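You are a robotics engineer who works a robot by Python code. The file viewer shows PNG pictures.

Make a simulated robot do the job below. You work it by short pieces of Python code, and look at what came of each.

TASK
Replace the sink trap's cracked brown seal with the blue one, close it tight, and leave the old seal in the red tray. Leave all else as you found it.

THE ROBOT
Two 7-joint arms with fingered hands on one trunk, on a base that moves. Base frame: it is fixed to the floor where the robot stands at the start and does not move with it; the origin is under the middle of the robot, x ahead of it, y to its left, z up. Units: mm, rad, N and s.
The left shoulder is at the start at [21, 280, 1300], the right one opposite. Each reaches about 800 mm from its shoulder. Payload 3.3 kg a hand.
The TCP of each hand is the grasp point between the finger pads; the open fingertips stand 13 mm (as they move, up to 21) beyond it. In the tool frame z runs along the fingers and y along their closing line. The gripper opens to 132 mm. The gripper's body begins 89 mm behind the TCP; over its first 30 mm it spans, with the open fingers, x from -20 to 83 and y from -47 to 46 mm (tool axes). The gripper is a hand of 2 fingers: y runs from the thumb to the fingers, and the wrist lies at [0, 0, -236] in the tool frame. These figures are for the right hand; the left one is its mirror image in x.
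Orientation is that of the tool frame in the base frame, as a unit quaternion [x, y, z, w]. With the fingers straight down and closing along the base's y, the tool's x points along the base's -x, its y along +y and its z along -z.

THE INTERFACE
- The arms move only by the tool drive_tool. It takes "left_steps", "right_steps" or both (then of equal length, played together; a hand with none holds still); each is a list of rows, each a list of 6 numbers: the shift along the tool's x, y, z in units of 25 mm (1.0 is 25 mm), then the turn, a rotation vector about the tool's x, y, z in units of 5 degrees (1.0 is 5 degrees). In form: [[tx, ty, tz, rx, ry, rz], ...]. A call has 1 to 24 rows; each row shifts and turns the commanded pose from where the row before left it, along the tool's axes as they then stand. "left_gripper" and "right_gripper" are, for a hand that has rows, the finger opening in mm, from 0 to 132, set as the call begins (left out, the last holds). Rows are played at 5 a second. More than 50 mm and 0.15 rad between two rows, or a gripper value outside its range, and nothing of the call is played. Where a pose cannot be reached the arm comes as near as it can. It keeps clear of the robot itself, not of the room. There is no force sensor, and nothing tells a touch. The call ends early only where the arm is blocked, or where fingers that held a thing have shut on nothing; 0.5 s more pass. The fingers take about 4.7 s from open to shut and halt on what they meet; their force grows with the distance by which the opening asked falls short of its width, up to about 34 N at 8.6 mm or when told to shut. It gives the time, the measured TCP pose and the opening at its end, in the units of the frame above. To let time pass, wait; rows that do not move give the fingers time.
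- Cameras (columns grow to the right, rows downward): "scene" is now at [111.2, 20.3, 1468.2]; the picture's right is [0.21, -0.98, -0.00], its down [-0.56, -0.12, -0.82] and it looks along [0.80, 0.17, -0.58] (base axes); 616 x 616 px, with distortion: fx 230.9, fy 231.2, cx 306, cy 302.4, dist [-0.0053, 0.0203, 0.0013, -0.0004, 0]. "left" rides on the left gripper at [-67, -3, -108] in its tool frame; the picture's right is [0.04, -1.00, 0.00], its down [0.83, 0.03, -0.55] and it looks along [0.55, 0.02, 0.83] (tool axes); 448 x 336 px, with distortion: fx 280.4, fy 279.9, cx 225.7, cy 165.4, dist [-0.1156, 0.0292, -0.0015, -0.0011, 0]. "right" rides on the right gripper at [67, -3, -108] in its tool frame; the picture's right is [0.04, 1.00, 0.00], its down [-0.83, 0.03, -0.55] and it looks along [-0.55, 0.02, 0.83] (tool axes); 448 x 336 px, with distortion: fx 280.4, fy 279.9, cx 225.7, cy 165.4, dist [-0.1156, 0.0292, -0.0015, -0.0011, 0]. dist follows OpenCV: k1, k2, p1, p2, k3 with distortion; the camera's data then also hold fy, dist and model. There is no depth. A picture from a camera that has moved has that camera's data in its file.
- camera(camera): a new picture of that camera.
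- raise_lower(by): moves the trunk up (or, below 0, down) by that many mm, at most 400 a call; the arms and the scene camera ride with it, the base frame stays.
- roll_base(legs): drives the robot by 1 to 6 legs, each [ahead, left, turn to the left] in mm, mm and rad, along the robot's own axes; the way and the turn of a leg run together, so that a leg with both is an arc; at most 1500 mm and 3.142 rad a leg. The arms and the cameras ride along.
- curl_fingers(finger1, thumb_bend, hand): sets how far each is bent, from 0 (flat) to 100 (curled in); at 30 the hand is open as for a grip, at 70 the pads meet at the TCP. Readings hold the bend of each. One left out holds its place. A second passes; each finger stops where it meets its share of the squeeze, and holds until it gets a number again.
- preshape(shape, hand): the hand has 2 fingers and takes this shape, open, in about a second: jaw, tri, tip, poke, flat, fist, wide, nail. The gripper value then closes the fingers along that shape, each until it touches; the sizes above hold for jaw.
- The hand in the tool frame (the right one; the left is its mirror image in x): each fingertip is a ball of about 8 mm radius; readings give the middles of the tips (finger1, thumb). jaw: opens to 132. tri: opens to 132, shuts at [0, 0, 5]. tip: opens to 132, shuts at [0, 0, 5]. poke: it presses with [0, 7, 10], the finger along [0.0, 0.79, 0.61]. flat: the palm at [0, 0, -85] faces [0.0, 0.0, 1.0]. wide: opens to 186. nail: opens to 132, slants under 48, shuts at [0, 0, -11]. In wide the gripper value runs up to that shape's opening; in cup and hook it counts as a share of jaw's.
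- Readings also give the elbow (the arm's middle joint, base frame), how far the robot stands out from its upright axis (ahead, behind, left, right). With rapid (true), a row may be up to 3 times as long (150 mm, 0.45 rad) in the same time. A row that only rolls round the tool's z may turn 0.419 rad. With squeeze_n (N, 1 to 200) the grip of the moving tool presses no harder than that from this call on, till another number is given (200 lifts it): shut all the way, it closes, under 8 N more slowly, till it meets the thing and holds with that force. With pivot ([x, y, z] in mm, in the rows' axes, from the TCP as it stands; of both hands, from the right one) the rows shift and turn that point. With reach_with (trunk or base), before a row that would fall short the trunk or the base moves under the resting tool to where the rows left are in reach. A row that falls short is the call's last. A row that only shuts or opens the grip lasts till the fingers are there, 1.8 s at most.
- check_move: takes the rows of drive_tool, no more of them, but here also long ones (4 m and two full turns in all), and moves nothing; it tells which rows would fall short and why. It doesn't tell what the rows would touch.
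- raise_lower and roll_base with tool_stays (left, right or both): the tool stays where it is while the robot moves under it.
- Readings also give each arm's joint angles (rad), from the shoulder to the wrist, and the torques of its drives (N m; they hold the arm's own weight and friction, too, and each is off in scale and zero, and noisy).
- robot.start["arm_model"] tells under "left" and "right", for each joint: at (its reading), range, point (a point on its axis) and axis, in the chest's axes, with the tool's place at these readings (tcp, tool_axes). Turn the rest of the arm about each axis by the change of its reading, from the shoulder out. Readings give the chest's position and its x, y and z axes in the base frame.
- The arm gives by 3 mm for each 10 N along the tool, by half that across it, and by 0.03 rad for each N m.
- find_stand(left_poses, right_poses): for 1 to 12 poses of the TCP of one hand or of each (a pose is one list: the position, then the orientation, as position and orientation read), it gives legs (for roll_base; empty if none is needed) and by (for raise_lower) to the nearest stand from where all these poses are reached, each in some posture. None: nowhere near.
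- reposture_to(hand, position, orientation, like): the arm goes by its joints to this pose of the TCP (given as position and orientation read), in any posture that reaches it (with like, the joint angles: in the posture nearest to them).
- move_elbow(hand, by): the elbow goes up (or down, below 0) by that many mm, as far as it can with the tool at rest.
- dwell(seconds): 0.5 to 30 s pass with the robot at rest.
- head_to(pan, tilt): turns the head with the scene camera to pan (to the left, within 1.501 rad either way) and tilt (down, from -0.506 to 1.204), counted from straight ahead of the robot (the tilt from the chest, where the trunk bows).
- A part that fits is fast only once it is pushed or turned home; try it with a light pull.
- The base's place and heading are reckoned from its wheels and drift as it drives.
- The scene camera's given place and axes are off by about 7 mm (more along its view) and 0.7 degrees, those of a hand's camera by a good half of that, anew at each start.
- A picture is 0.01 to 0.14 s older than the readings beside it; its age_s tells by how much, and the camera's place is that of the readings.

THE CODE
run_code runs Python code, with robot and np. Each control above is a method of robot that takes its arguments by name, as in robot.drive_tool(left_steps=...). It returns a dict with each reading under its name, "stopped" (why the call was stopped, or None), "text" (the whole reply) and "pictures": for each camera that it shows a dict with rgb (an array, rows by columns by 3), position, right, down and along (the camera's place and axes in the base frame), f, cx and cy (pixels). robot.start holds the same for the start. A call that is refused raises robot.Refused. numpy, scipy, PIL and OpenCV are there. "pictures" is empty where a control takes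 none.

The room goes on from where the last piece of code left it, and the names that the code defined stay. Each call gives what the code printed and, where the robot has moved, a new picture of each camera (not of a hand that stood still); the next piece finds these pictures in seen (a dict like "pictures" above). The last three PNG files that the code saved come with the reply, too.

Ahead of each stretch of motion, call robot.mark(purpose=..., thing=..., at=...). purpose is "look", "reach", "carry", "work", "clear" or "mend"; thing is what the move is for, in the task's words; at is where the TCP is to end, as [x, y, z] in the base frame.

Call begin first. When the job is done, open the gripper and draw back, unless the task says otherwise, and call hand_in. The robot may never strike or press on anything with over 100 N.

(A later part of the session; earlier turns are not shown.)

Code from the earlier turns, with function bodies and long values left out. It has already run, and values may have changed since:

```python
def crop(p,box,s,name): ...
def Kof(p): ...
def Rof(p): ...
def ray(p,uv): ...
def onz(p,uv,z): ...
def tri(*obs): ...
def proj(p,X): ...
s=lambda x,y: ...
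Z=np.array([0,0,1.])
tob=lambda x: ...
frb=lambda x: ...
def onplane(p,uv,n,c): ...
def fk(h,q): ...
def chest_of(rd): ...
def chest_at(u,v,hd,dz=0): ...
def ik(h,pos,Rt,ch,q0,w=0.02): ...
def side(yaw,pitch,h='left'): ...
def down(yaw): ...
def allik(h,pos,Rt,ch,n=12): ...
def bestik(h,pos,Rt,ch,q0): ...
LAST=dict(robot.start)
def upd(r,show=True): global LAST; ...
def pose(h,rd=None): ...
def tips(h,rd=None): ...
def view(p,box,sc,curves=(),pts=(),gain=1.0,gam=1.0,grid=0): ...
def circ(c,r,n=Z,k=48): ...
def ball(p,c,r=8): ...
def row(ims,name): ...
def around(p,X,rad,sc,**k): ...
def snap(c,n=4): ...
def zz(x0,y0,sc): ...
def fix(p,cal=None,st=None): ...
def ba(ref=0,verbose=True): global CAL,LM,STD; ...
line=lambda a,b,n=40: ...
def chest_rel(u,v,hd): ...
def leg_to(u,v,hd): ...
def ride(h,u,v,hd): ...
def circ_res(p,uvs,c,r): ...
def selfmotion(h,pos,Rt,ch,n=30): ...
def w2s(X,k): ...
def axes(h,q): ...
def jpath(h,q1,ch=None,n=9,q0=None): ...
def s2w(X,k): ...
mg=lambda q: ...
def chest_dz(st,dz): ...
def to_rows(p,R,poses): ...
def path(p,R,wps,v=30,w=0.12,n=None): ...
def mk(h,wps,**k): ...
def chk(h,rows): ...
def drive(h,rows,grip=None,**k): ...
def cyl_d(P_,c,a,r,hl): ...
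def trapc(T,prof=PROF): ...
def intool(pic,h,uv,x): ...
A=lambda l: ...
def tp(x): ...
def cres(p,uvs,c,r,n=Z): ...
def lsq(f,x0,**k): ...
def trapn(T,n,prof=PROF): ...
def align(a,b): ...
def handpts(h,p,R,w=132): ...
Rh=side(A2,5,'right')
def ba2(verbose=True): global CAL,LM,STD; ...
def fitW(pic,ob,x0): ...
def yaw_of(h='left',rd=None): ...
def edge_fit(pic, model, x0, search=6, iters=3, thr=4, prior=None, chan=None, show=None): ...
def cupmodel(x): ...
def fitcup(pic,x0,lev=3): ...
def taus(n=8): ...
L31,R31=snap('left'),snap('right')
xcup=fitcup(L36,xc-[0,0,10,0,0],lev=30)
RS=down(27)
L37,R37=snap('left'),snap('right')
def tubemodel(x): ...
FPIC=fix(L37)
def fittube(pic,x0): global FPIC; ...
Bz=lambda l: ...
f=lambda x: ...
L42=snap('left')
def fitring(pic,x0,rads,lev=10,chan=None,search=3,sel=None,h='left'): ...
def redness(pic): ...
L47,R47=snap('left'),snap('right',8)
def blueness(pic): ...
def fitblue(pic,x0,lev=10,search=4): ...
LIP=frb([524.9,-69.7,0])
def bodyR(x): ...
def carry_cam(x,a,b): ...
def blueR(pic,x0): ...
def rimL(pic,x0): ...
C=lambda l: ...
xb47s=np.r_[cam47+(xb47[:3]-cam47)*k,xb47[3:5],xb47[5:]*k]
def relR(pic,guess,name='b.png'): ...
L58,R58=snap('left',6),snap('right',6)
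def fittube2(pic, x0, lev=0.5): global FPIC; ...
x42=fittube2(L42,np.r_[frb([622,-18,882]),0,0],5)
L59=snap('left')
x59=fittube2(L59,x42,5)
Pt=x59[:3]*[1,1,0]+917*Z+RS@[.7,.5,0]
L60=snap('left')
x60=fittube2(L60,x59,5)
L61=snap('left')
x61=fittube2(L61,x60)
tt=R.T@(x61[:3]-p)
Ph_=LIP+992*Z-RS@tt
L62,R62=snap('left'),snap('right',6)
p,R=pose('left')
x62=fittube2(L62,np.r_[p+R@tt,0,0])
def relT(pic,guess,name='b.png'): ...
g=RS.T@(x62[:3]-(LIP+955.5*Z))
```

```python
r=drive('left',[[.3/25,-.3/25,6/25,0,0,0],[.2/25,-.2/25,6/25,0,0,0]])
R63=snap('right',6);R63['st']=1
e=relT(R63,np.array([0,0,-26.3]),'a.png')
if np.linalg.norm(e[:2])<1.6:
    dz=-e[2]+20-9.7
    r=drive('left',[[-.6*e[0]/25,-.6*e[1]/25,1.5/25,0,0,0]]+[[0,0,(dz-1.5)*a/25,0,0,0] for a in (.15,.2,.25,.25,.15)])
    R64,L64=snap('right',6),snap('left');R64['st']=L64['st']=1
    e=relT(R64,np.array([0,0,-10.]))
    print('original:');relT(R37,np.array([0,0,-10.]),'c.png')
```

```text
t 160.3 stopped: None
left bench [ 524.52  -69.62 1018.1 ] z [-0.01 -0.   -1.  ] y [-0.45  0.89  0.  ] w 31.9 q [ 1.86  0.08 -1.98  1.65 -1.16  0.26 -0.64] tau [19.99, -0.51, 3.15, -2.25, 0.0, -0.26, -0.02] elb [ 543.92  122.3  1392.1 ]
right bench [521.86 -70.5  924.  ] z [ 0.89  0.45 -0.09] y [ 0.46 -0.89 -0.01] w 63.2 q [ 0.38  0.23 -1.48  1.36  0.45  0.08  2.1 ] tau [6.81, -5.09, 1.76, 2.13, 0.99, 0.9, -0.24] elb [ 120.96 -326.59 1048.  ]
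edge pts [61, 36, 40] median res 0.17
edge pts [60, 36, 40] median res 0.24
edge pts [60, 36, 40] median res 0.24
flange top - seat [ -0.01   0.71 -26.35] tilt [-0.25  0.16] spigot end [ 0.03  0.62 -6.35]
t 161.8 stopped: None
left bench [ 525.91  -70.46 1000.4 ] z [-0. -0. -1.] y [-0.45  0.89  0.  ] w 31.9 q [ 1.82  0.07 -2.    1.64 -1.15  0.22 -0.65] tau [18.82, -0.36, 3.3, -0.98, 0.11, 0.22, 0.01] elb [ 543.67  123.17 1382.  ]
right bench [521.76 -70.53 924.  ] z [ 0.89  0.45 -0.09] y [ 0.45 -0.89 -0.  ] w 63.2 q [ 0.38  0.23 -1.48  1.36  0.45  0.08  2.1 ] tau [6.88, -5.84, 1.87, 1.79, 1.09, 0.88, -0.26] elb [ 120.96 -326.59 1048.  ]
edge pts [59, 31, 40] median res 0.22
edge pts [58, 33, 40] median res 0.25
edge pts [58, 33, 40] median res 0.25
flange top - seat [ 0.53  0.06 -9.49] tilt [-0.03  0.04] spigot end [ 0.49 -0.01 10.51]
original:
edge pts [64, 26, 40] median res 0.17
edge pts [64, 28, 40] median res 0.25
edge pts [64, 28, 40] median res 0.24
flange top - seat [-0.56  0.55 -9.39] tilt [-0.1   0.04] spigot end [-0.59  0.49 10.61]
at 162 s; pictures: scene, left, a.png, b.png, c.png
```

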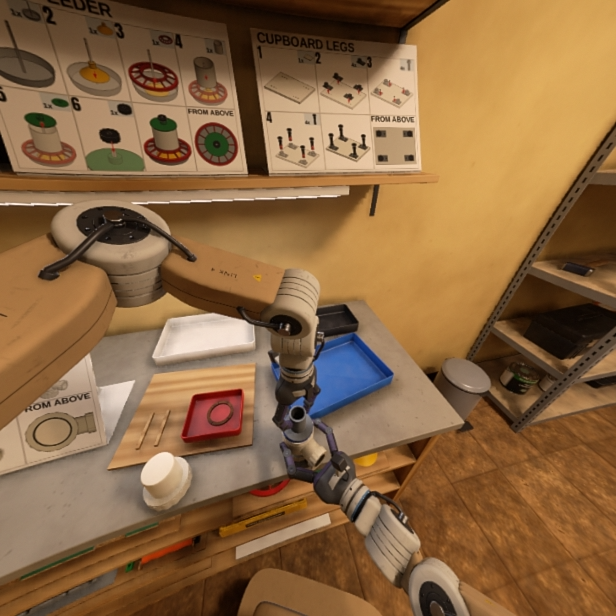

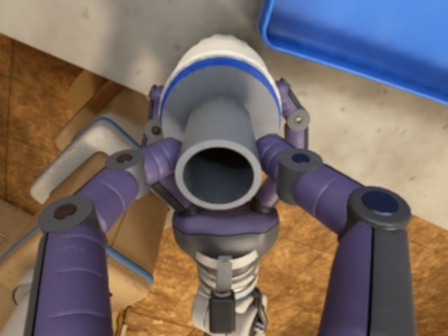

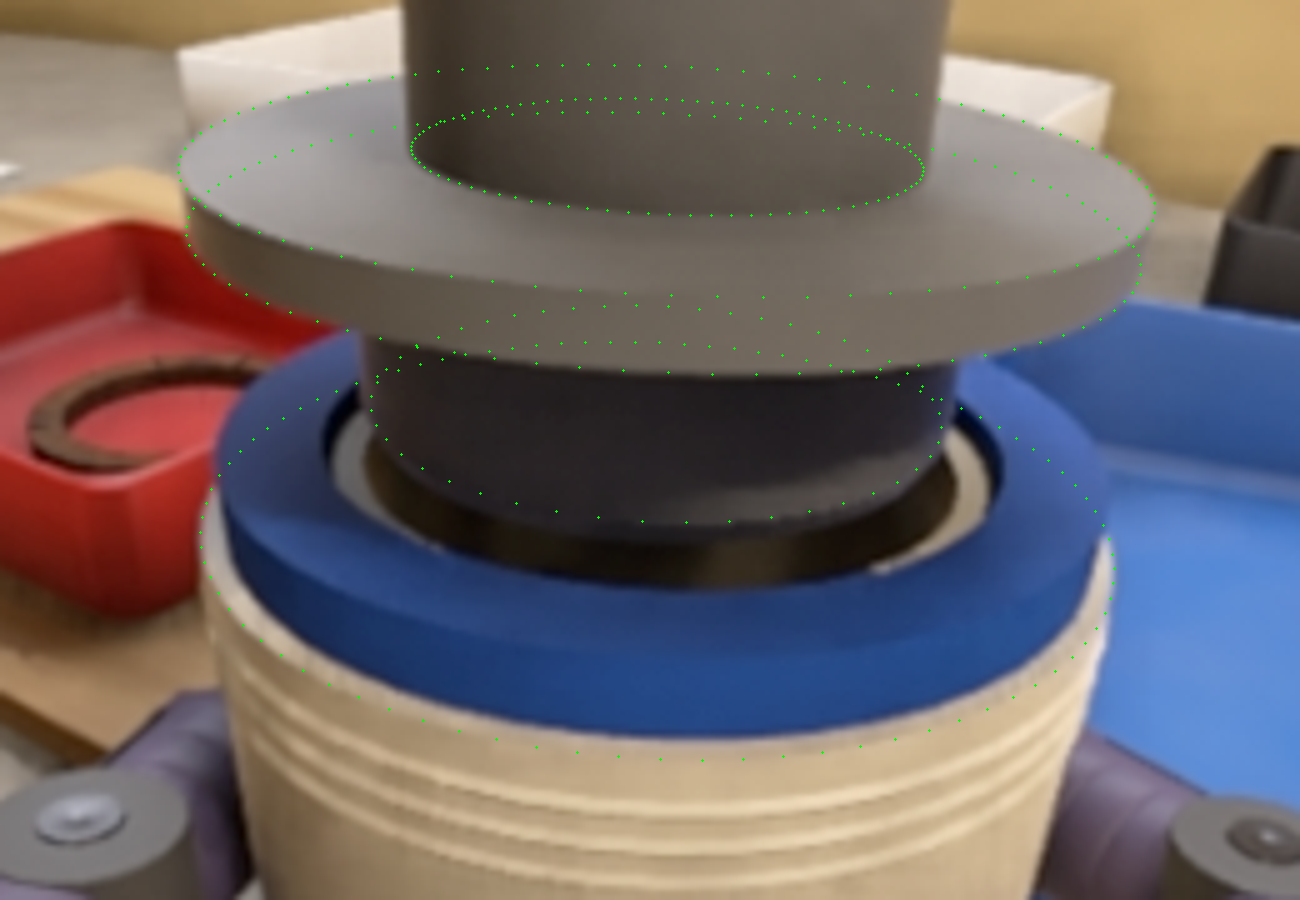

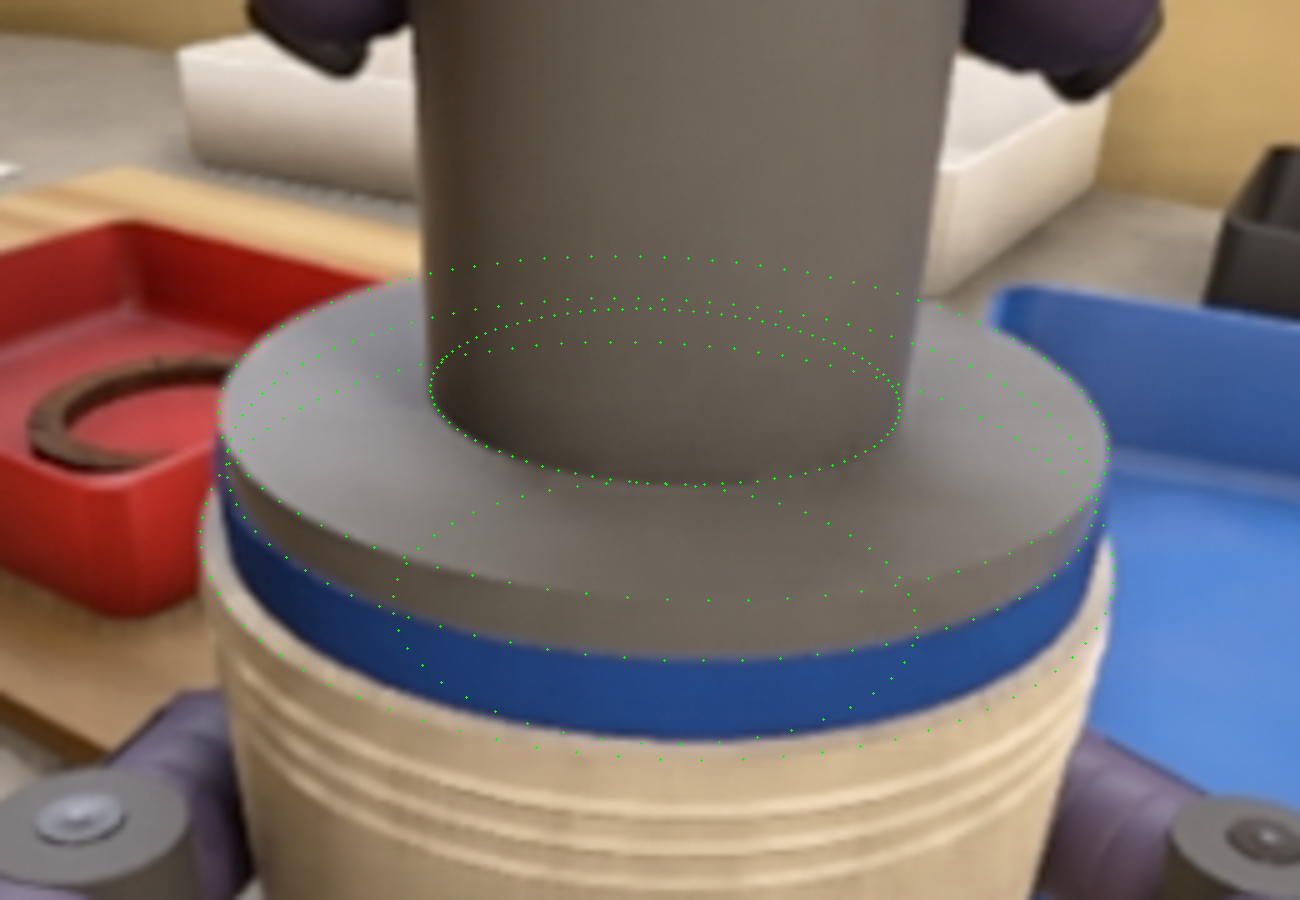

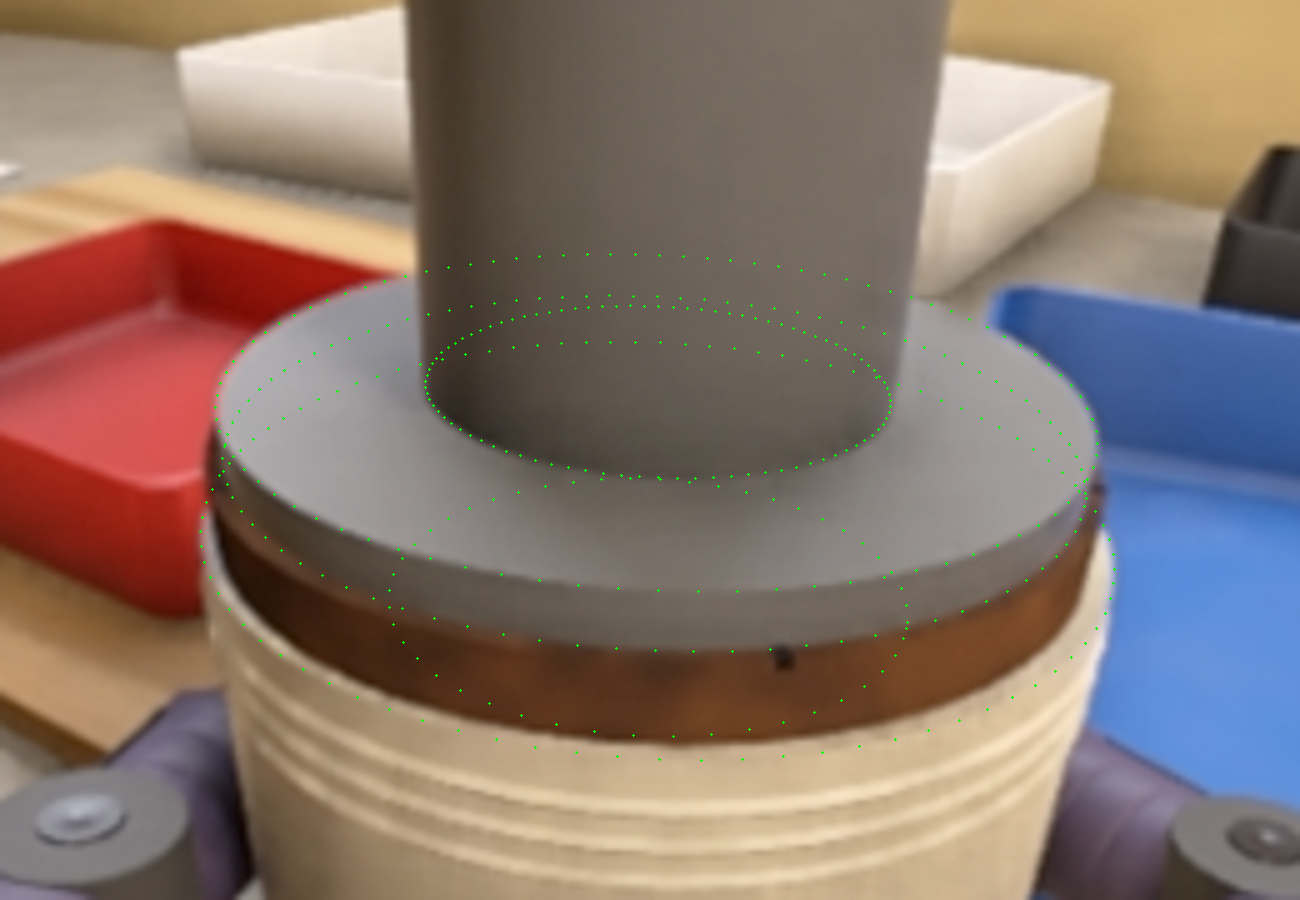

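```python
p,R=pose('left')
robot.mark(purpose='clear',thing="sink trap's black tube",at=(p+40*Z).tolist())
r=drive('left',[[0]*6],78)
Pc=xcup[:3]*[1,1,0]+918*Z;RC=down(140)
robot.mark(purpose='reach',thing="sink trap's cup",at=Pc.tolist())
p,R=pose('left')
rows=mk('left',[(p+40*Z,down(37)),(frb([525,-20,1050]),down(57)),(frb([527,130,1020]),down(108)),(Pc+55*Z,down(134)),(Pc+22*Z,RC)],v=32,w=.14)
t=robot.check_move(left_steps=rows)['text'];print(len(rows),t)
print([tob(a).round().tolist() for a,b in path(p,R,[(p+40*Z,down(37)),(frb([525,-20,1050]),down(57)),(frb([527,130,1020]),down(108)),(Pc+55*Z,down(134)),(Pc+22*Z,RC)],v=32,w=.14)])
if 'every row' in t: r=drive('left',rows)
L65,R65=snap('left'),snap('right');L65['st']=R65['st']=1
e=relT(R65,np.array([0,0,-10.]))
xc=fitcup(L65,xcup);xc=fitcup(L65,xc)
view(fix(L65),(60,0,400,260),3,curves=[circ(c,r_,n_) for c,r_,n_,_ in cupmodel(xc)]).save('a.png')
```

```text
t 162.9 stopped: None
left bench [ 525.46  -70.7  1000.  ] z [-0.01 -0.   -1.  ] y [-0.45  0.89  0.  ] w 76.2 q [ 1.82  0.07 -2.    1.63 -1.15  0.22 -0.65] tau [21.19, -0.11, 3.08, -2.06, -0.04, -0.18, 0.04] elb [ 548.12  121.13 1382.  ]
right bench [521.79 -70.62 924.  ] z [ 0.89  0.45 -0.09] y [ 0.46 -0.89 -0.01] w 63.0 q [ 0.38  0.23 -1.48  1.36  0.45  0.08  2.1 ] tau [6.94, -5.96, 1.52, 1.53, 1.02, 0.8, -0.23] elb [ 120.96 -326.59 1048.  ]
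16 every row is in reach
left fingertips at the last pose, as now bent (base frame): [[528.0, 37.0, 934.0], [607.0, 89.0, 934.0]]
[[525.0, -71.0, 1023.0], [525.0, -70.0, 1042.0], [525.0, -53.0, 1047.0], [525.0, -28.0, 1050.0], [525.0, -7.0, 1050.0], [525.0, 14.0, 1048.0], [525.0, 36.0, 1044.0], [526.0, 58.0, 1040.0], [526.0, 81.0, 1034.0], [527.0, 104.0, 1028.0], [527.0, 128.0, 1021.0], [527.0, 158.0, 1012.0], [528.0, 192.0, 999.0], [528.0, 216.0, 983.0], [528.0, 220.0, 960.0], [528.0, 220.0, 940.0]]
t 167.2 stopped: None
left bench [527.48 218.24 941.  ] z [ 0.  0. -1.] y [-0.65 -0.76 -0.  ] w 77.1 q [ 1.75  1.06 -2.19  2.32 -1.16 -0.26  0.95] tau [12.23, -1.74, 2.82, 0.37, -0.07, -0.11, -0.04] elb [ 547.61  395.9  1332.9 ]
right bench [521.61 -69.64 922.4 ] z [ 0.89  0.45 -0.09] y [ 0.45 -0.89 -0.  ] w 63.0 q [ 0.38  0.23 -1.48  1.36  0.45  0.08  2.1 ] tau [7.32, -5.26, 2.14, 1.53, 1.15, 0.54, -0.22] elb [ 120.96 -326.59 1048.  ]
edge pts [64, 31, 40] median res 0.18
edge pts [63, 33, 40] median res 0.25
edge pts [63, 33, 40] median res 0.25
flange top - seat [ 0.46  0.2  -9.46] tilt [-0.19  0.04] spigot end [ 0.47  0.15 10.54]
edge pts [83, 51] median res 0.24
collar top [527.95 218.36 886.88] n [ 0.03 -0.02  1.  ] in tool [ 0.33 -0.3  54.12] [ 1.99 -0.58]
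edge pts [84, 51] median res 0.27
collar top [527.95 218.37 886.86] n [ 0.03 -0.02  1.  ] in tool [ 0.32 -0.31 54.14] [ 1.99 -0.54]
at 167 s; pictures: scene, left, b.png, a.png
```

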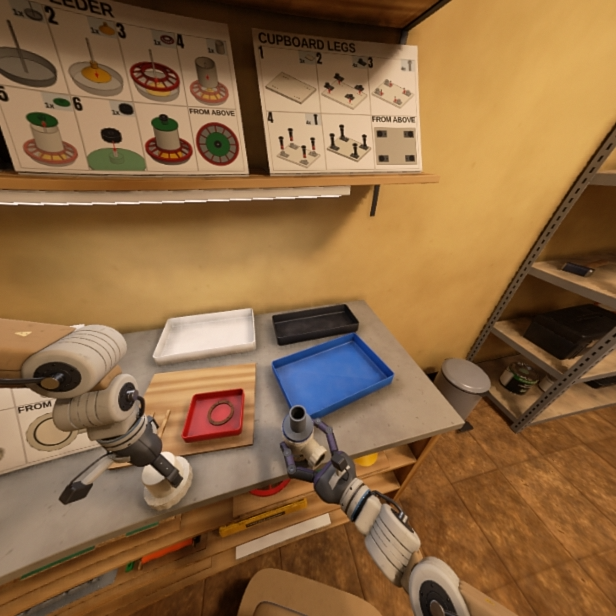

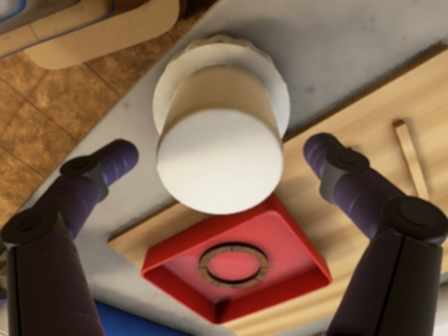

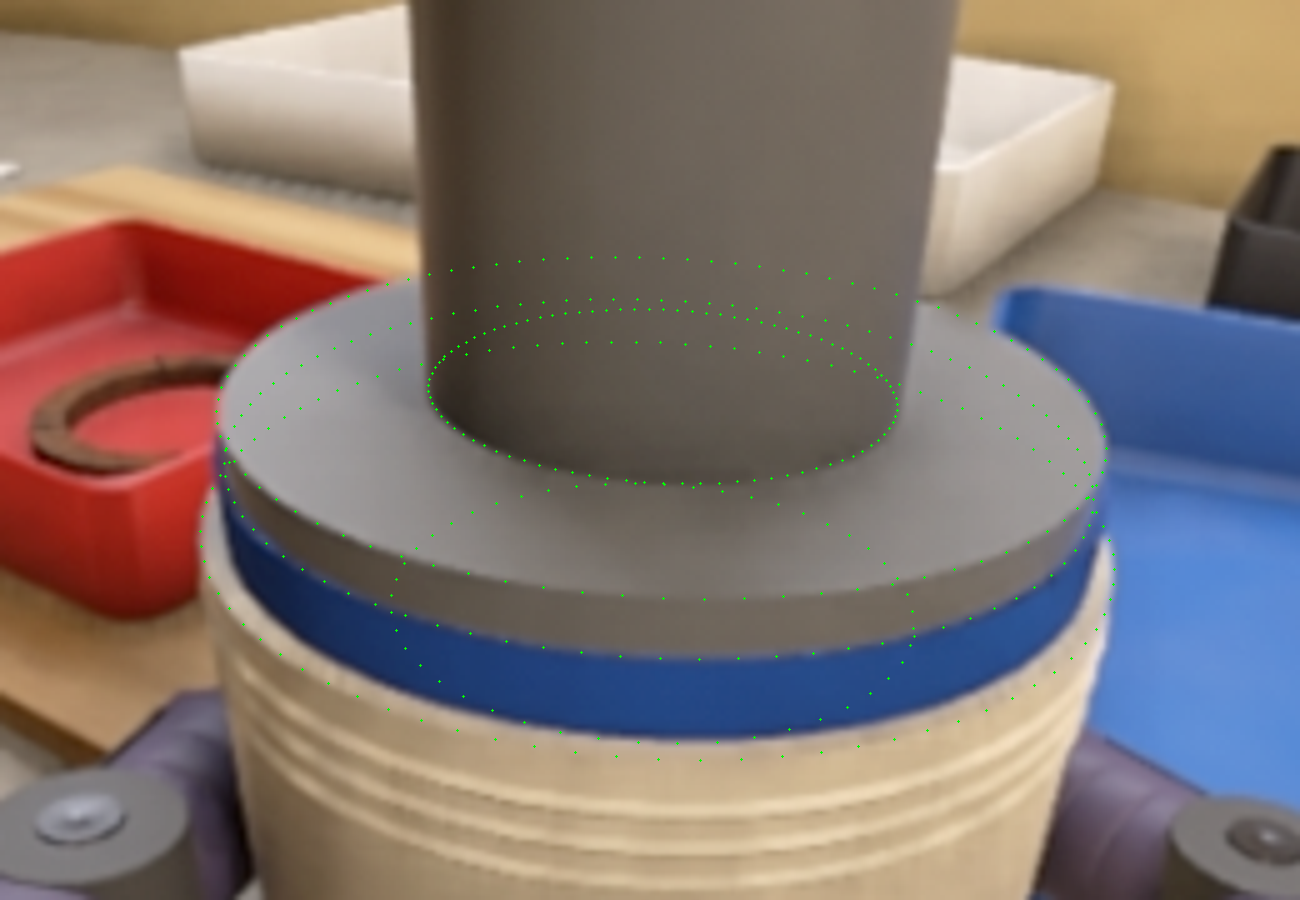

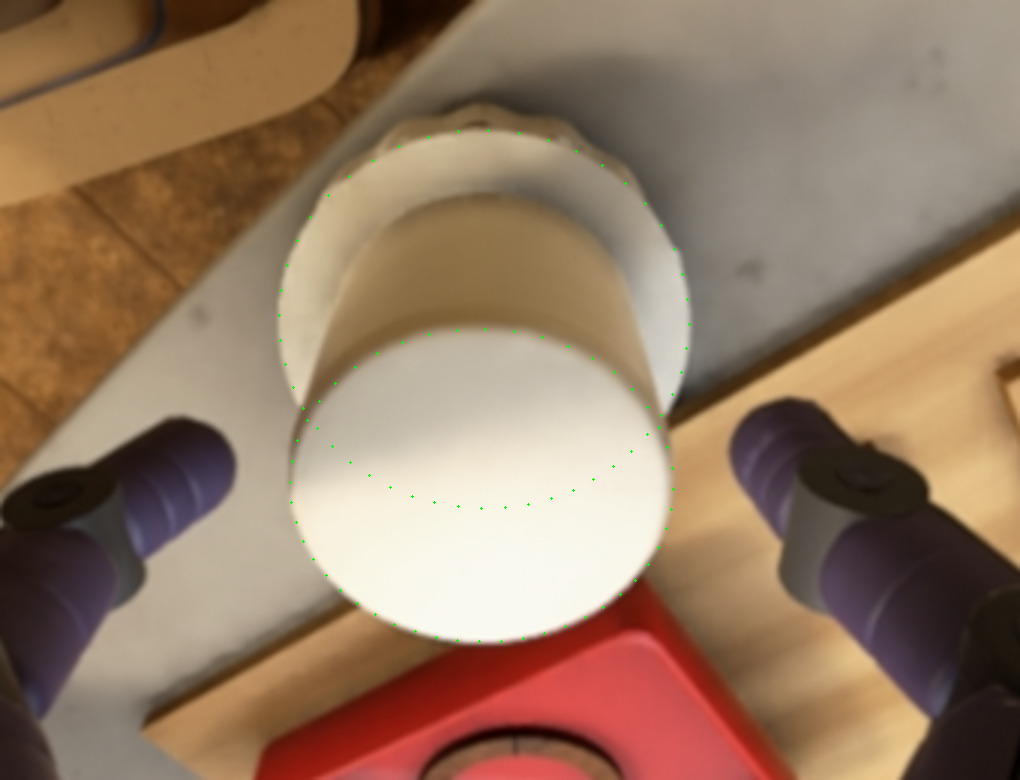

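```python
r=drive('left',[[.2/25,0,a/25,0,0,0] for a in (9,9,4.5)])
L66=snap('left');L66['st']=1;xc=fitcup(L66,xc)
p,R=pose('left');o,n=tp(xc);e=R.T@(o+25*n-p);print(e,LAST['left_fingertips'])
if np.linalg.norm(e[:2])>1.8: r=drive('left',[[.8*e[0]/25,.8*e[1]/25,0,0,0,0]])
r=drive('left',[[0]*6]*2,0,squeeze_n=200)
L67=snap('left');L67['st']=1;xc=fitcup(L67,xc);print(LAST['left_fingertips'])
p,R=pose('left');ct=R.T@(xc[:3]-p)
RE=down(226);BODY=frb([524.6,-69.6,0])
Pe=BODY+1048*Z-RE@ct
robot.mark(purpose='carry',thing="sink trap's cup",at=(Pe-69*Z).tolist())
wp=[(p+35*Z,down(142)),(frb([527,170,1015]),down(162)),(frb([526,60,1080]),down(195)),(frb([525,-35,1098]),down(220)),(Pe+10*Z,RE),(Pe,RE)]
rows=mk('left',wp,v=28,w=.13)
t=robot.check_move(left_steps=rows)['text'];print(len(rows),t,tob(Pe))
if 'every row' in t: r=drive('left',rows)
L68,R68,S68=snap('left'),snap('right'),snap('scene');L68['st']=R68['st']=S68['st']=1
p,R=pose('left');xc=fitcup(L68,np.r_[p+R@ct,0,0])
view(fix(L68),(60,0,400,260),3,curves=[circ(c,r_,n_) for c,r_,n_,_ in cupmodel(xc)]+[circ(BODY+955.5*Z,35.55)]).save('a.png')
```

```text
t 168.3 stopped: None
left bench [527.08 217.81 918.5 ] z [ 0.  0. -1.] y [-0.65 -0.76 -0.  ] w 77.1 q [ 1.63  1.06 -2.15  2.26 -1.13 -0.32  0.9 ] tau [13.35, -1.64, 2.69, 0.66, -0.04, -0.08, -0.05] elb [ 547.4   395.52 1315.9 ]
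right bench [521.63 -69.73 922.4 ] z [ 0.89  0.45 -0.09] y [ 0.45 -0.89 -0.01] w 63.0 q [ 0.38  0.22 -1.48  1.36  0.45  0.08  2.1 ] tau [6.99, -5.42, 1.46, 1.11, 0.9, 0.71, -0.25] elb [ 118.4  -330.67 1055.2 ]
edge pts [77, 45] median res 0.22
collar top [526.93 219.2  887.73] n [ 0.02 -0.02  1.  ] in tool [-0.98 -0.91 30.77] [1.56 0.3 ]
[-0.3  -0.78  5.78] [[-0.3, 47.6, 4.6], [-0.3, -46.9, 5.8]]
t 169.8 stopped: None
left bench [527.17 217.52 918.4 ] z [ 0.  0. -1.] y [-0.65 -0.76 -0.  ] w 52.8 q [ 1.63  1.06 -2.15  2.26 -1.13 -0.32  0.9 ] tau [12.97, -1.66, 2.87, 0.91, -0.04, -0.18, 0.04] elb [ 547.4   395.52 1315.9 ]
right bench [521.63 -69.73 922.4 ] z [ 0.89  0.45 -0.09] y [ 0.45 -0.89 -0.  ] w 63.0 q [ 0.38  0.22 -1.48  1.36  0.45  0.08  2.1 ] tau [6.53, -5.33, 1.37, 1.79, 0.86, 0.67, -0.26] elb [ 118.4  -330.67 1055.2 ]
edge pts [76, 43] median res 0.28
collar top [526.06 218.93 887.98] n [ 0.02 -0.03  1.  ] in tool [-1.72 -0.31 30.42] [1.95 0.14]
[[-0.5, 34.7, 4.7], [-0.7, -33.9, 4.5]]
15 every row is in reach
left fingertips at the last pose, as now bent (base frame): [[505.0, -242.0, 1073.0], [471.0, -182.0, 1074.0]] [ 526.02  -68.57 1078.42]
t 173.9 stopped: None
left bench [ 528.25  -67.07 1078.1 ] z [ 0. -0. -1.] y [ 0.72 -0.69  0.  ] w 52.8 q [ 1.99  0.11 -1.9   1.68 -1.24  0.38  2.83] tau [19.57, 0.44, 3.64, -2.19, 0.01, -0.12, 0.05] elb [ 537.53  136.69 1430.2 ]
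right bench [522.77 -70.76 924.1 ] z [ 0.89  0.45 -0.09] y [ 0.45 -0.89 -0.  ] w 63.2 q [ 0.38  0.23 -1.48  1.36  0.45  0.08  2.1 ] tau [6.23, -5.3, 1.67, 2.5, 0.8, 0.92, -0.25] elb [ 122.7  -328.27 1050.1 ]
edge pts [66, 36] median res 0.27
collar top [ 527.24  -66.1  1048.08] n [-0.02 -0.01  1.  ] in tool [ 0.09 -1.51 30.02] [-1.4  -0.51]
at 174 s; pictures: scene, left, a.png
```

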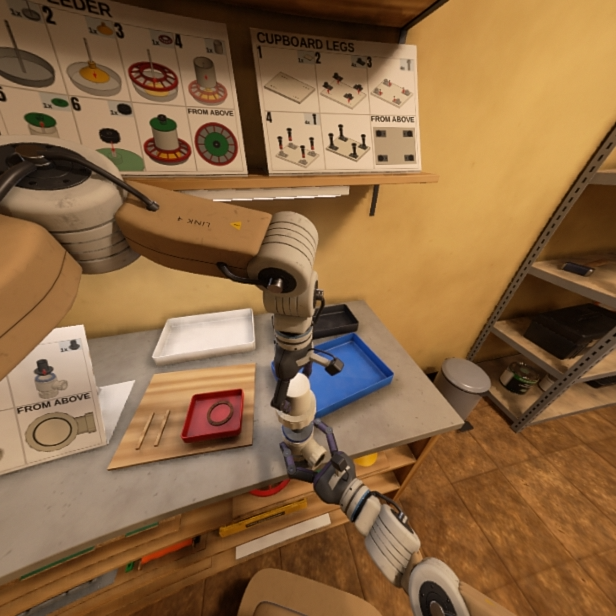

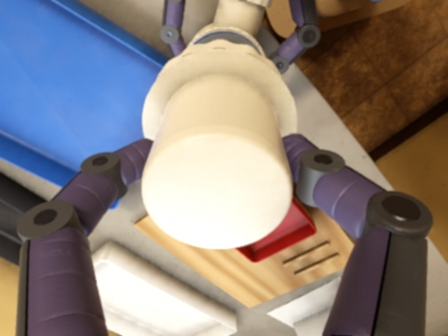

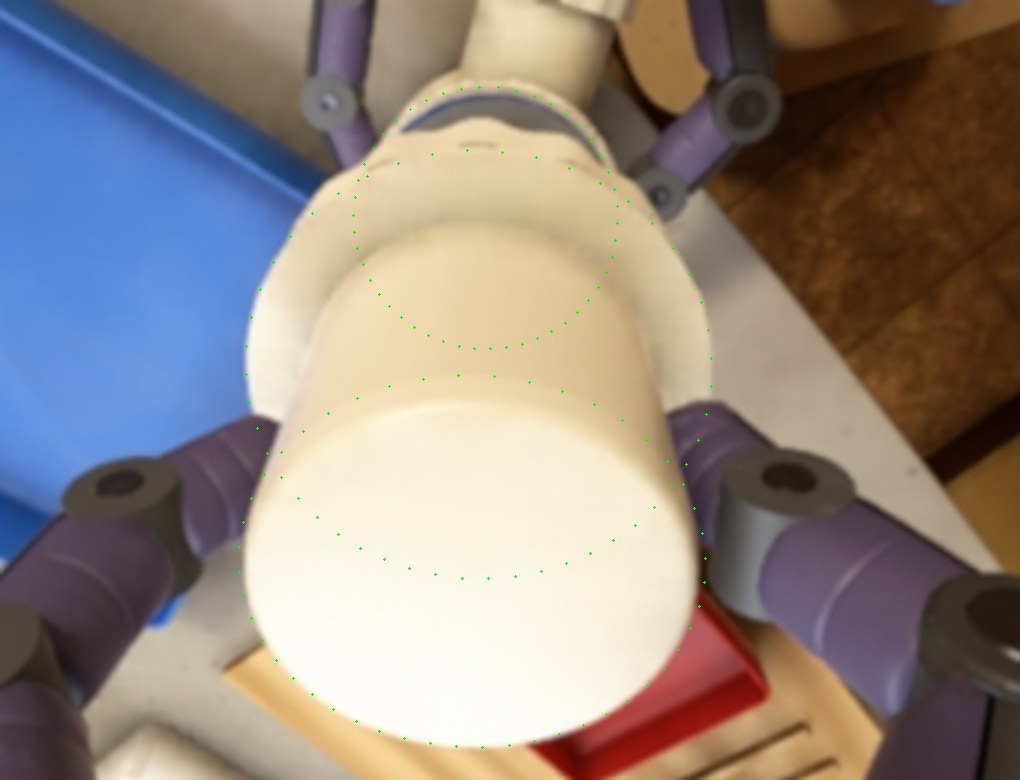

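```python
p,R=pose('left');d=R.T@frb([-3.0,-3.6,0])/25
r=drive('left',[[d[0]*.6,d[1]*.6,6/25,0,0,0],[d[0]*.4,d[1]*.4,14/25,0,0,0],[0,0,16/25,0,0,0],[0,0,12/25,0,0,0]])
L69,R69=snap('left'),snap('right',6);L69['st']=R69['st']=1
row([view(a,(130,20,310,260),2.5,gam=2) for a in (L66,L67,L69)],'a.png')
view(R69,(80,0,400,180),4.2).save('b.png')
```

```text
t 175.3 stopped: None
left bench [ 523.01  -70.89 1029.  ] z [-0. -0. -1.] y [ 0.72 -0.69  0.  ] w 52.8 q [ 1.88  0.09 -1.94  1.66 -1.2   0.27  2.85] tau [21.04, 0.2, 3.69, -2.01, -0.01, -0.1, -0.04] elb [ 544.63  126.99 1396.7 ]
right bench [522.67 -70.78 924.1 ] z [ 0.89  0.45 -0.09] y [ 0.45 -0.89 -0.  ] w 63.2 q [ 0.38  0.23 -1.48  1.36  0.45  0.08  2.1 ] tau [6.68, -5.92, 1.58, 1.97, 0.7, 0.98, -0.21] elb [ 122.7  -328.27 1050.1 ]
at 175 s; pictures: scene, left, a.png, b.png
```

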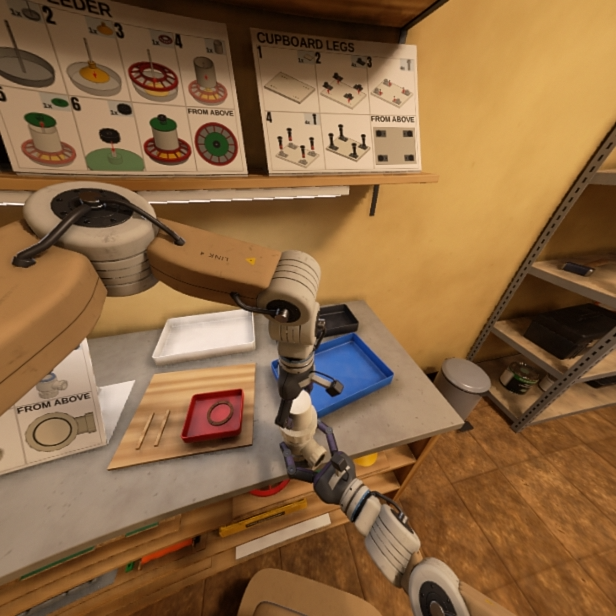

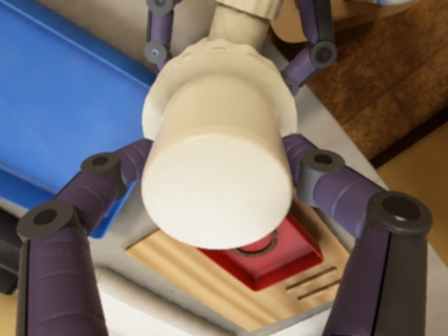

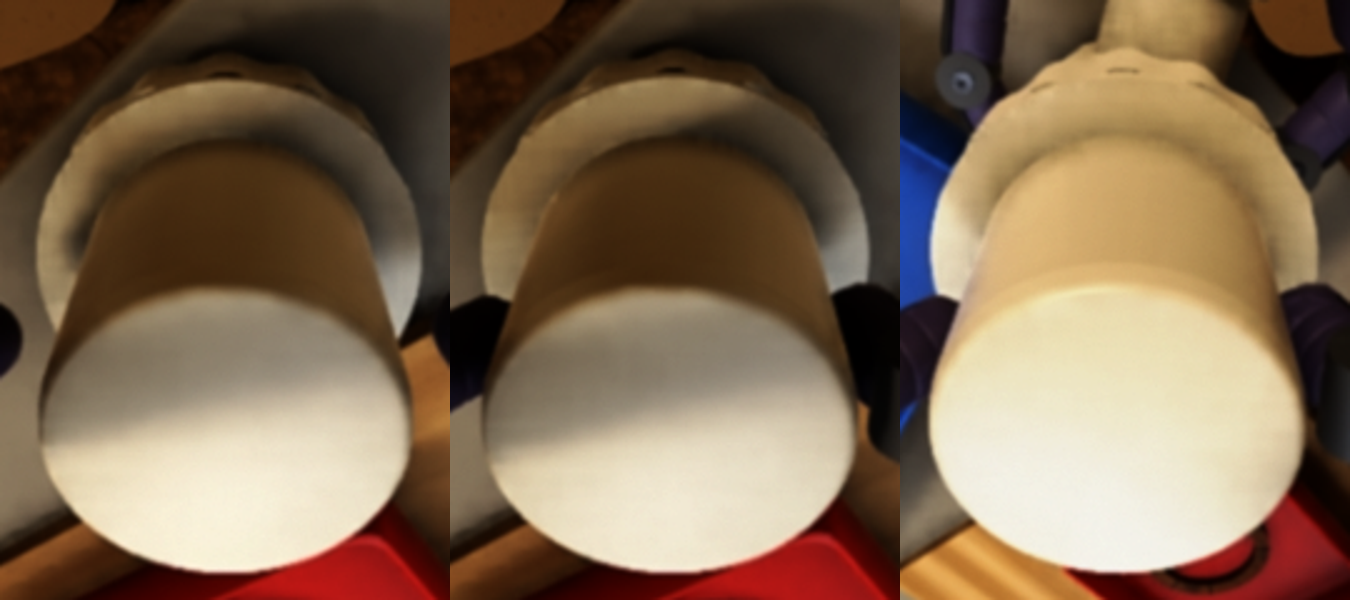

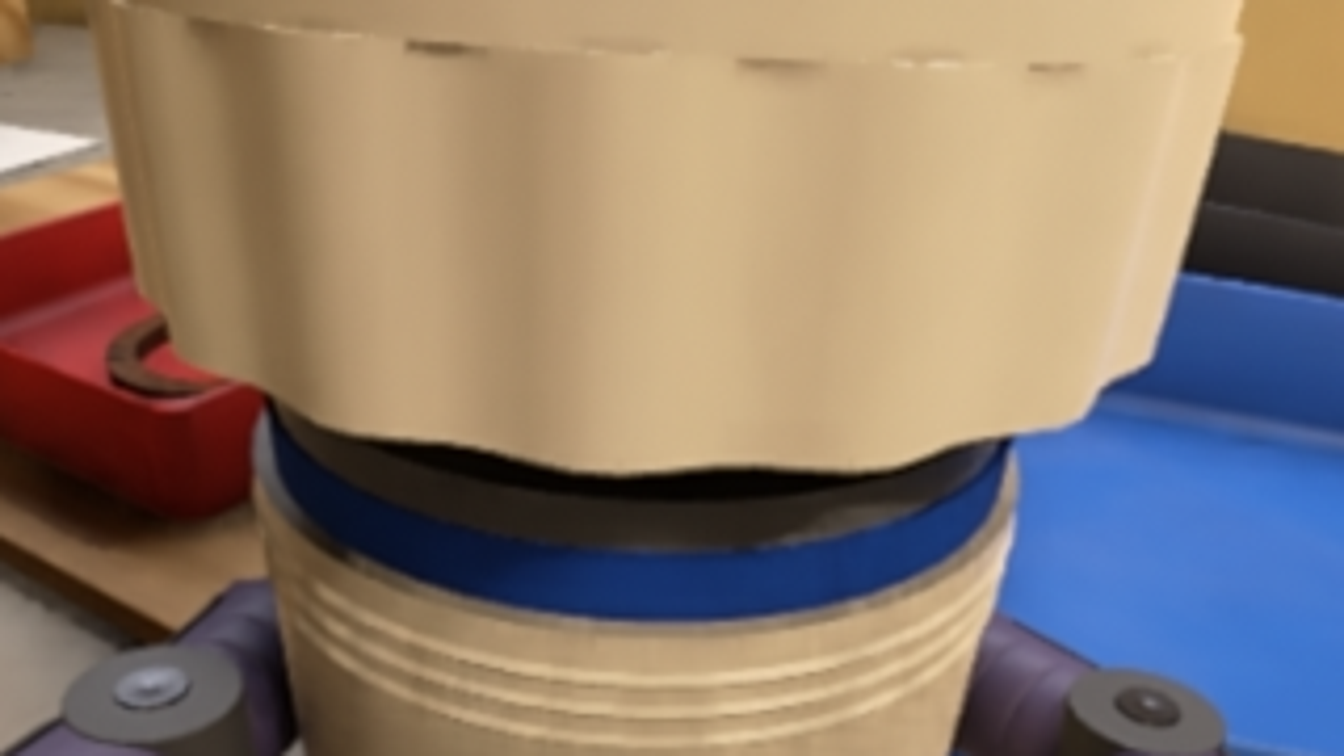

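```python
def relC(pic,guess,name='b.png',rc=41.9,lev=.4,ss=(7,4,3),xbody=None):
    xbody=carry_cam(xb47s,R47,pic) if xbody is None else xbody;cam=fix(pic)['position']
    def m(x):
        o,n=tp(x);near=lambda uv,X:((cam-X)*(X-o)*[1,1,0]).sum(1)>0
        return [(o,rc,n,lambda uv,X:(X-o)@Rh[:,2]<14),(o,30.9,n,near)]
    x=xbody+np.r_[RS@guess,0,0]
    for s_ in ss: x,_=edge_fit(pic,m,x,search=s_,thr=1.5,prior=lambda x:lev*(x[3:5]-xbody[3:5]))
    o,n=tp(x);ob_,nb=tp(xbody);print('collar top - seat',RS.T@(o-ob_),'tilt',np.degrees(RS.T@(n-nb))[:2],'mouth',RS.T@(o-27.6*n-ob_))
    view(fix(pic),(80,0,400,200),4.2,curves=[circ(c,r_,n_,90) for c,r_,n_,_ in m(x)]+[circ(o-27.6*n,rc,n,90)]).save(name);return RS.T@(o-ob_)
e31=relC(R31,np.array([0,0,-23.]),'a.png')
z42=zz(80,0,4.2);E=lambda l:[z42(*a) for a in l];FR=fix(R69);xb_=carry_cam(xb47s,R47,R69)
c1=E([(97,3),(200,21),(330,33),(450,46),(620,50),(780,63),(930,64),(1060,66),(1170,53),(1238,36)]);c2=E([(140,292),(180,355),(265,392),(340,435),(460,444),(610,477),(740,467),(860,476),(980,440),(1075,422),(1105,385),(1150,358)])
r=lsq(lambda x:np.r_[cres(FR,c1,x[:3]-4*Z,41.9),.4*cres(FR,c2,x[:3]-x[3]*Z,41.9)],[*(xb_[:3]+42*Z),27.6]);print(RS.T@(r.x[:3]-xb_[:3]),r.x[3],np.abs(r.fun).max())
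```

```text
edge pts [54, 35] median res 0.13
edge pts [54, 35] median res 0.04
edge pts [54, 35] median res 0.05
collar top - seat [ -1.4   -0.04 -21.31] tilt [-0.04  0.09] mouth [-1.49 -0.13  6.29]
[  1.41   0.61 -42.76] 25.578220553963718 1.4263308391027665
at 175 s; pictures: a.png
```

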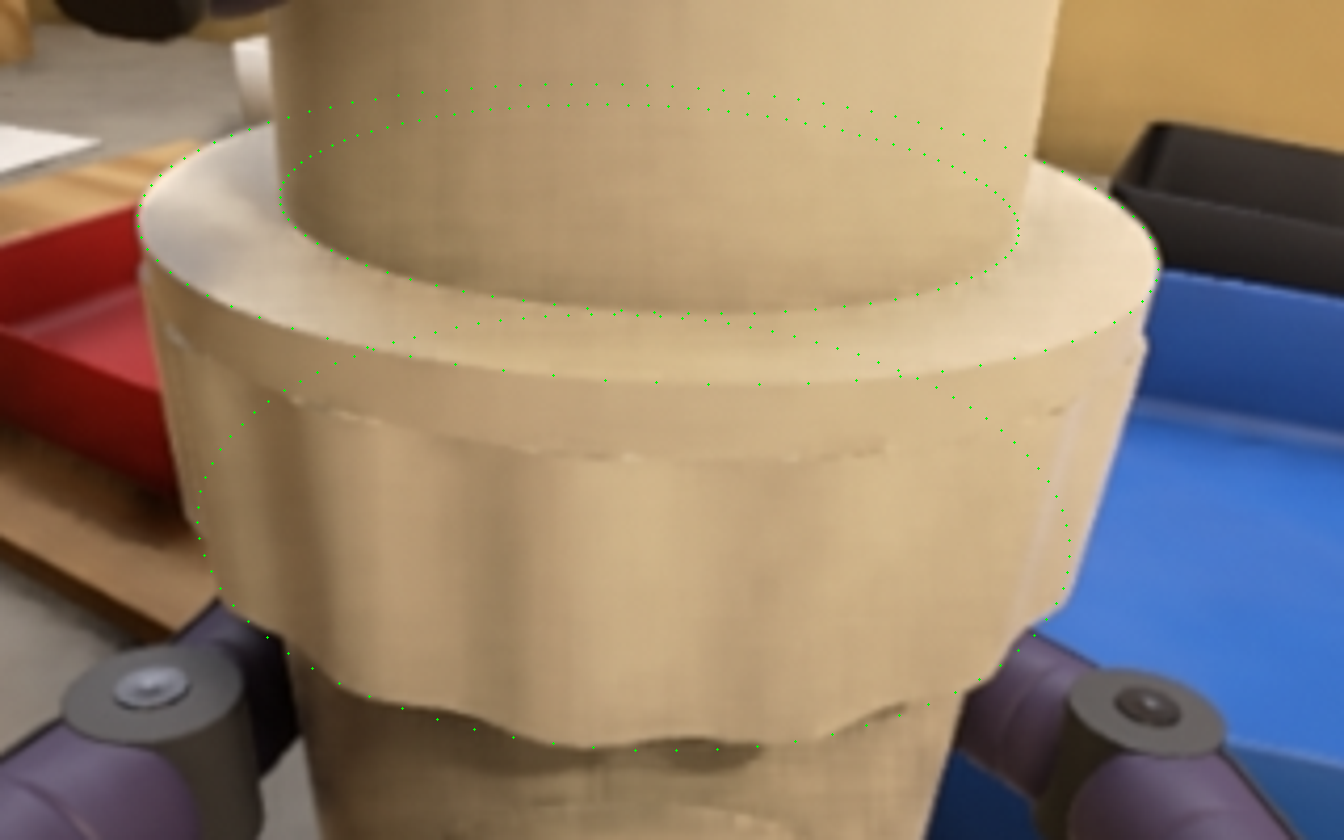

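```python
e31=relC(R31,np.array([0,0,-22.]),'a.png',rc=41.33)
def rel_rows(ds):
    R=pose('left')[1];return [[*(R.T@RS@np.array(d,float)/25),0,0,0] for d in ds]
r=drive('left',rel_rows([[-1.8,-.4,2],[-.3,0,4],[0,0,5]]))
L70,R70=snap('left'),snap('right',6);L70['st']=R70['st']=1
e=relC(R70,np.array([0.5,0,-32.3]),rc=41.33,ss=(9,5,3))
```

```text
edge pts [54, 33] median res 0.33
edge pts [54, 32] median res 0.24
edge pts [54, 32] median res 0.25
collar top - seat [ -0.03  -0.01 -21.74] tilt [-0.01  0.08] mouth [-0.14 -0.1   5.86]
t 176.3 stopped: None
left bench [ 526.74  -69.39 1018.7 ] z [-0. -0. -1.] y [ 0.72 -0.69  0.  ] w 52.8 q [ 1.85  0.09 -1.96  1.65 -1.19  0.25  2.83] tau [20.51, -0.04, 3.32, -1.86, 0.01, -0.2, 0.03] elb [ 548.31  127.23 1390.5 ]
right bench [522.67 -70.78 924.1 ] z [ 0.89  0.45 -0.09] y [ 0.45 -0.89 -0.01] w 63.2 q [ 0.38  0.23 -1.48  1.36  0.45  0.08  2.1 ] tau [7.12, -6.11, 1.51, 1.77, 0.81, 0.87, -0.25] elb [ 122.7  -328.27 1050.1 ]
edge pts [51, 36] median res 0.23
edge pts [50, 33] median res 0.24
edge pts [51, 31] median res 0.24
collar top - seat [ -2.89  -0.82 -33.12] tilt [-0.67  0.26] mouth [-2.62 -1.01 -5.53]
at 176 s; pictures: scene, left, a.png, b.png
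```

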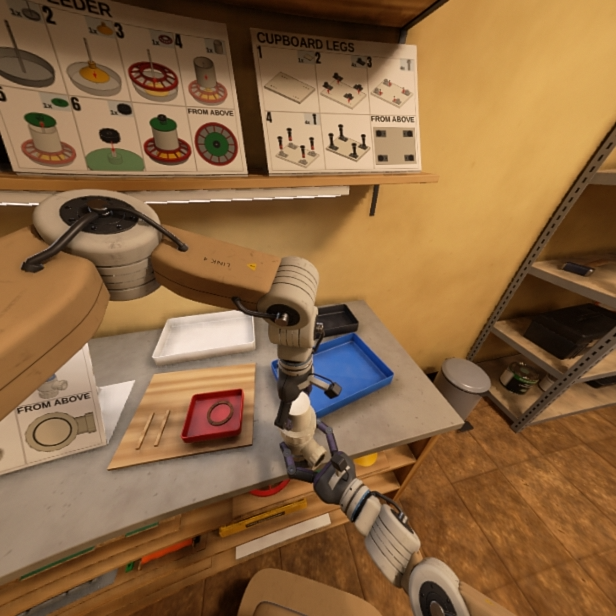

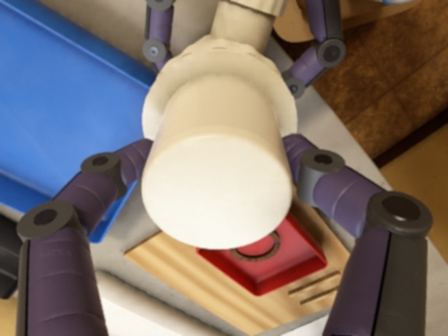

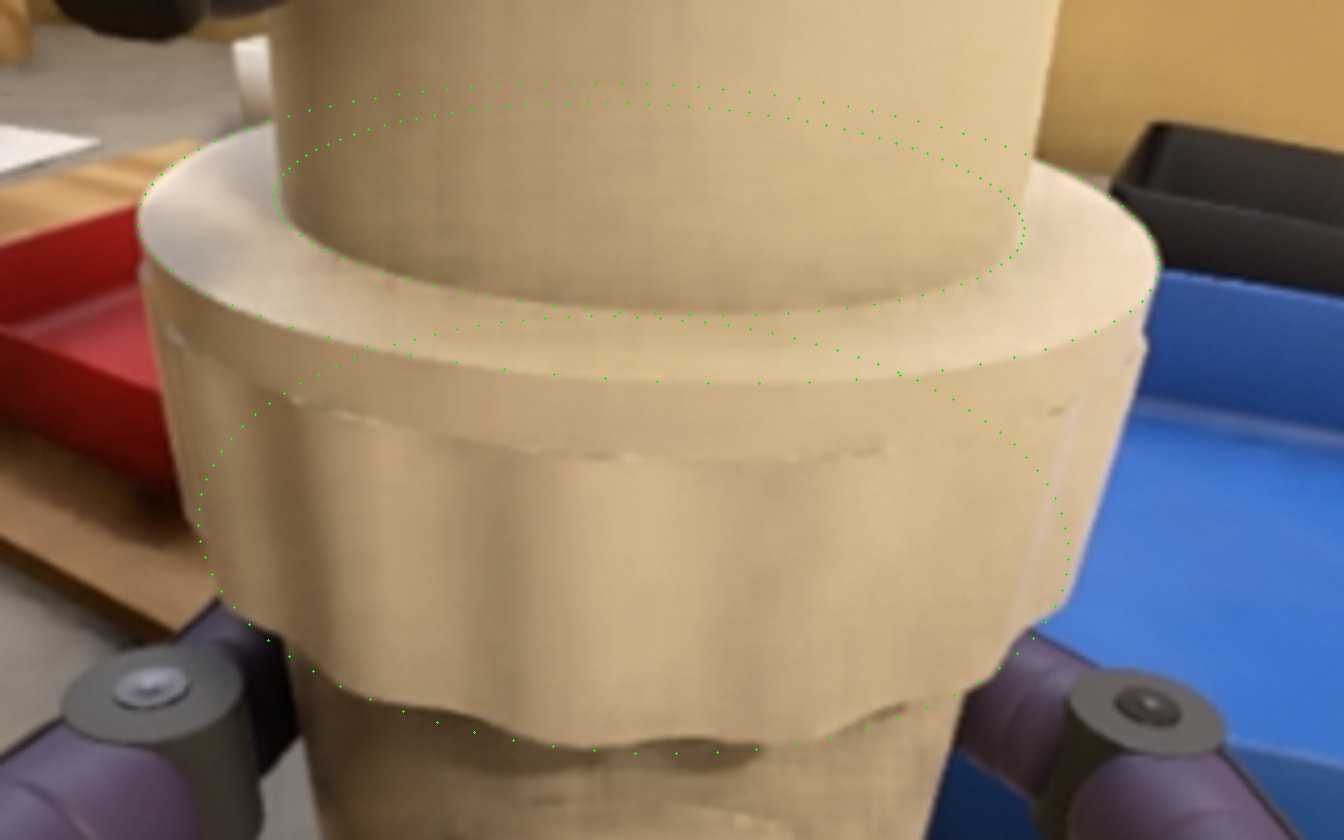

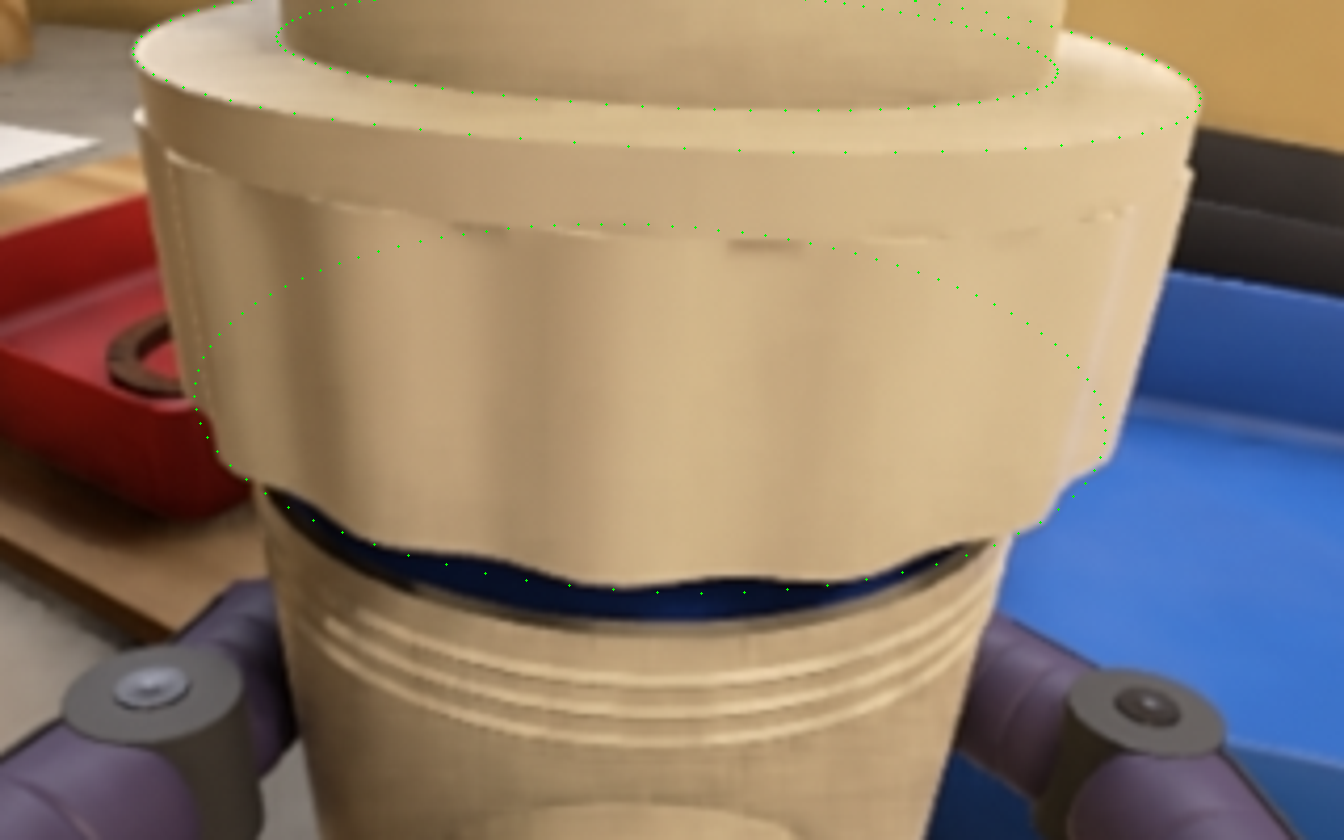

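```python
r=drive('left',rel_rows([[1.8,.7,.7],[.2,0,2]]))
R71=snap('right',6);R71['st']=1
e=relC(R71,np.array([0,0,-30.4]),rc=41.33,ss=(9,5,3))
```

```text
t 177.2 stopped: None
left bench [ 523.68  -69.97 1015.1 ] z [-0. -0. -1.] y [ 0.72 -0.69  0.  ] w 52.8 q [ 1.85  0.09 -1.96  1.65 -1.18  0.24  2.84] tau [20.18, 0.2, 3.05, -2.19, 0.03, -0.14, -0.04] elb [ 544.92  124.58 1388.4 ]
right bench [522.67 -70.78 924.1 ] z [ 0.89  0.45 -0.09] y [ 0.45 -0.89 -0.01] w 63.2 q [ 0.38  0.23 -1.48  1.36  0.45  0.08  2.1 ] tau [7.13, -5.87, 1.57, 1.99, 0.81, 0.94, -0.28] elb [ 122.7  -328.27 1050.1 ]
edge pts [54, 34] median res 0.25
edge pts [54, 34] median res 0.24
edge pts [54, 34] median res 0.25
collar top - seat [  0.03  -0.04 -30.01] tilt [-0.46  0.19] mouth [ 0.19 -0.18 -2.41]
at 177 s; pictures: scene, b.png
```

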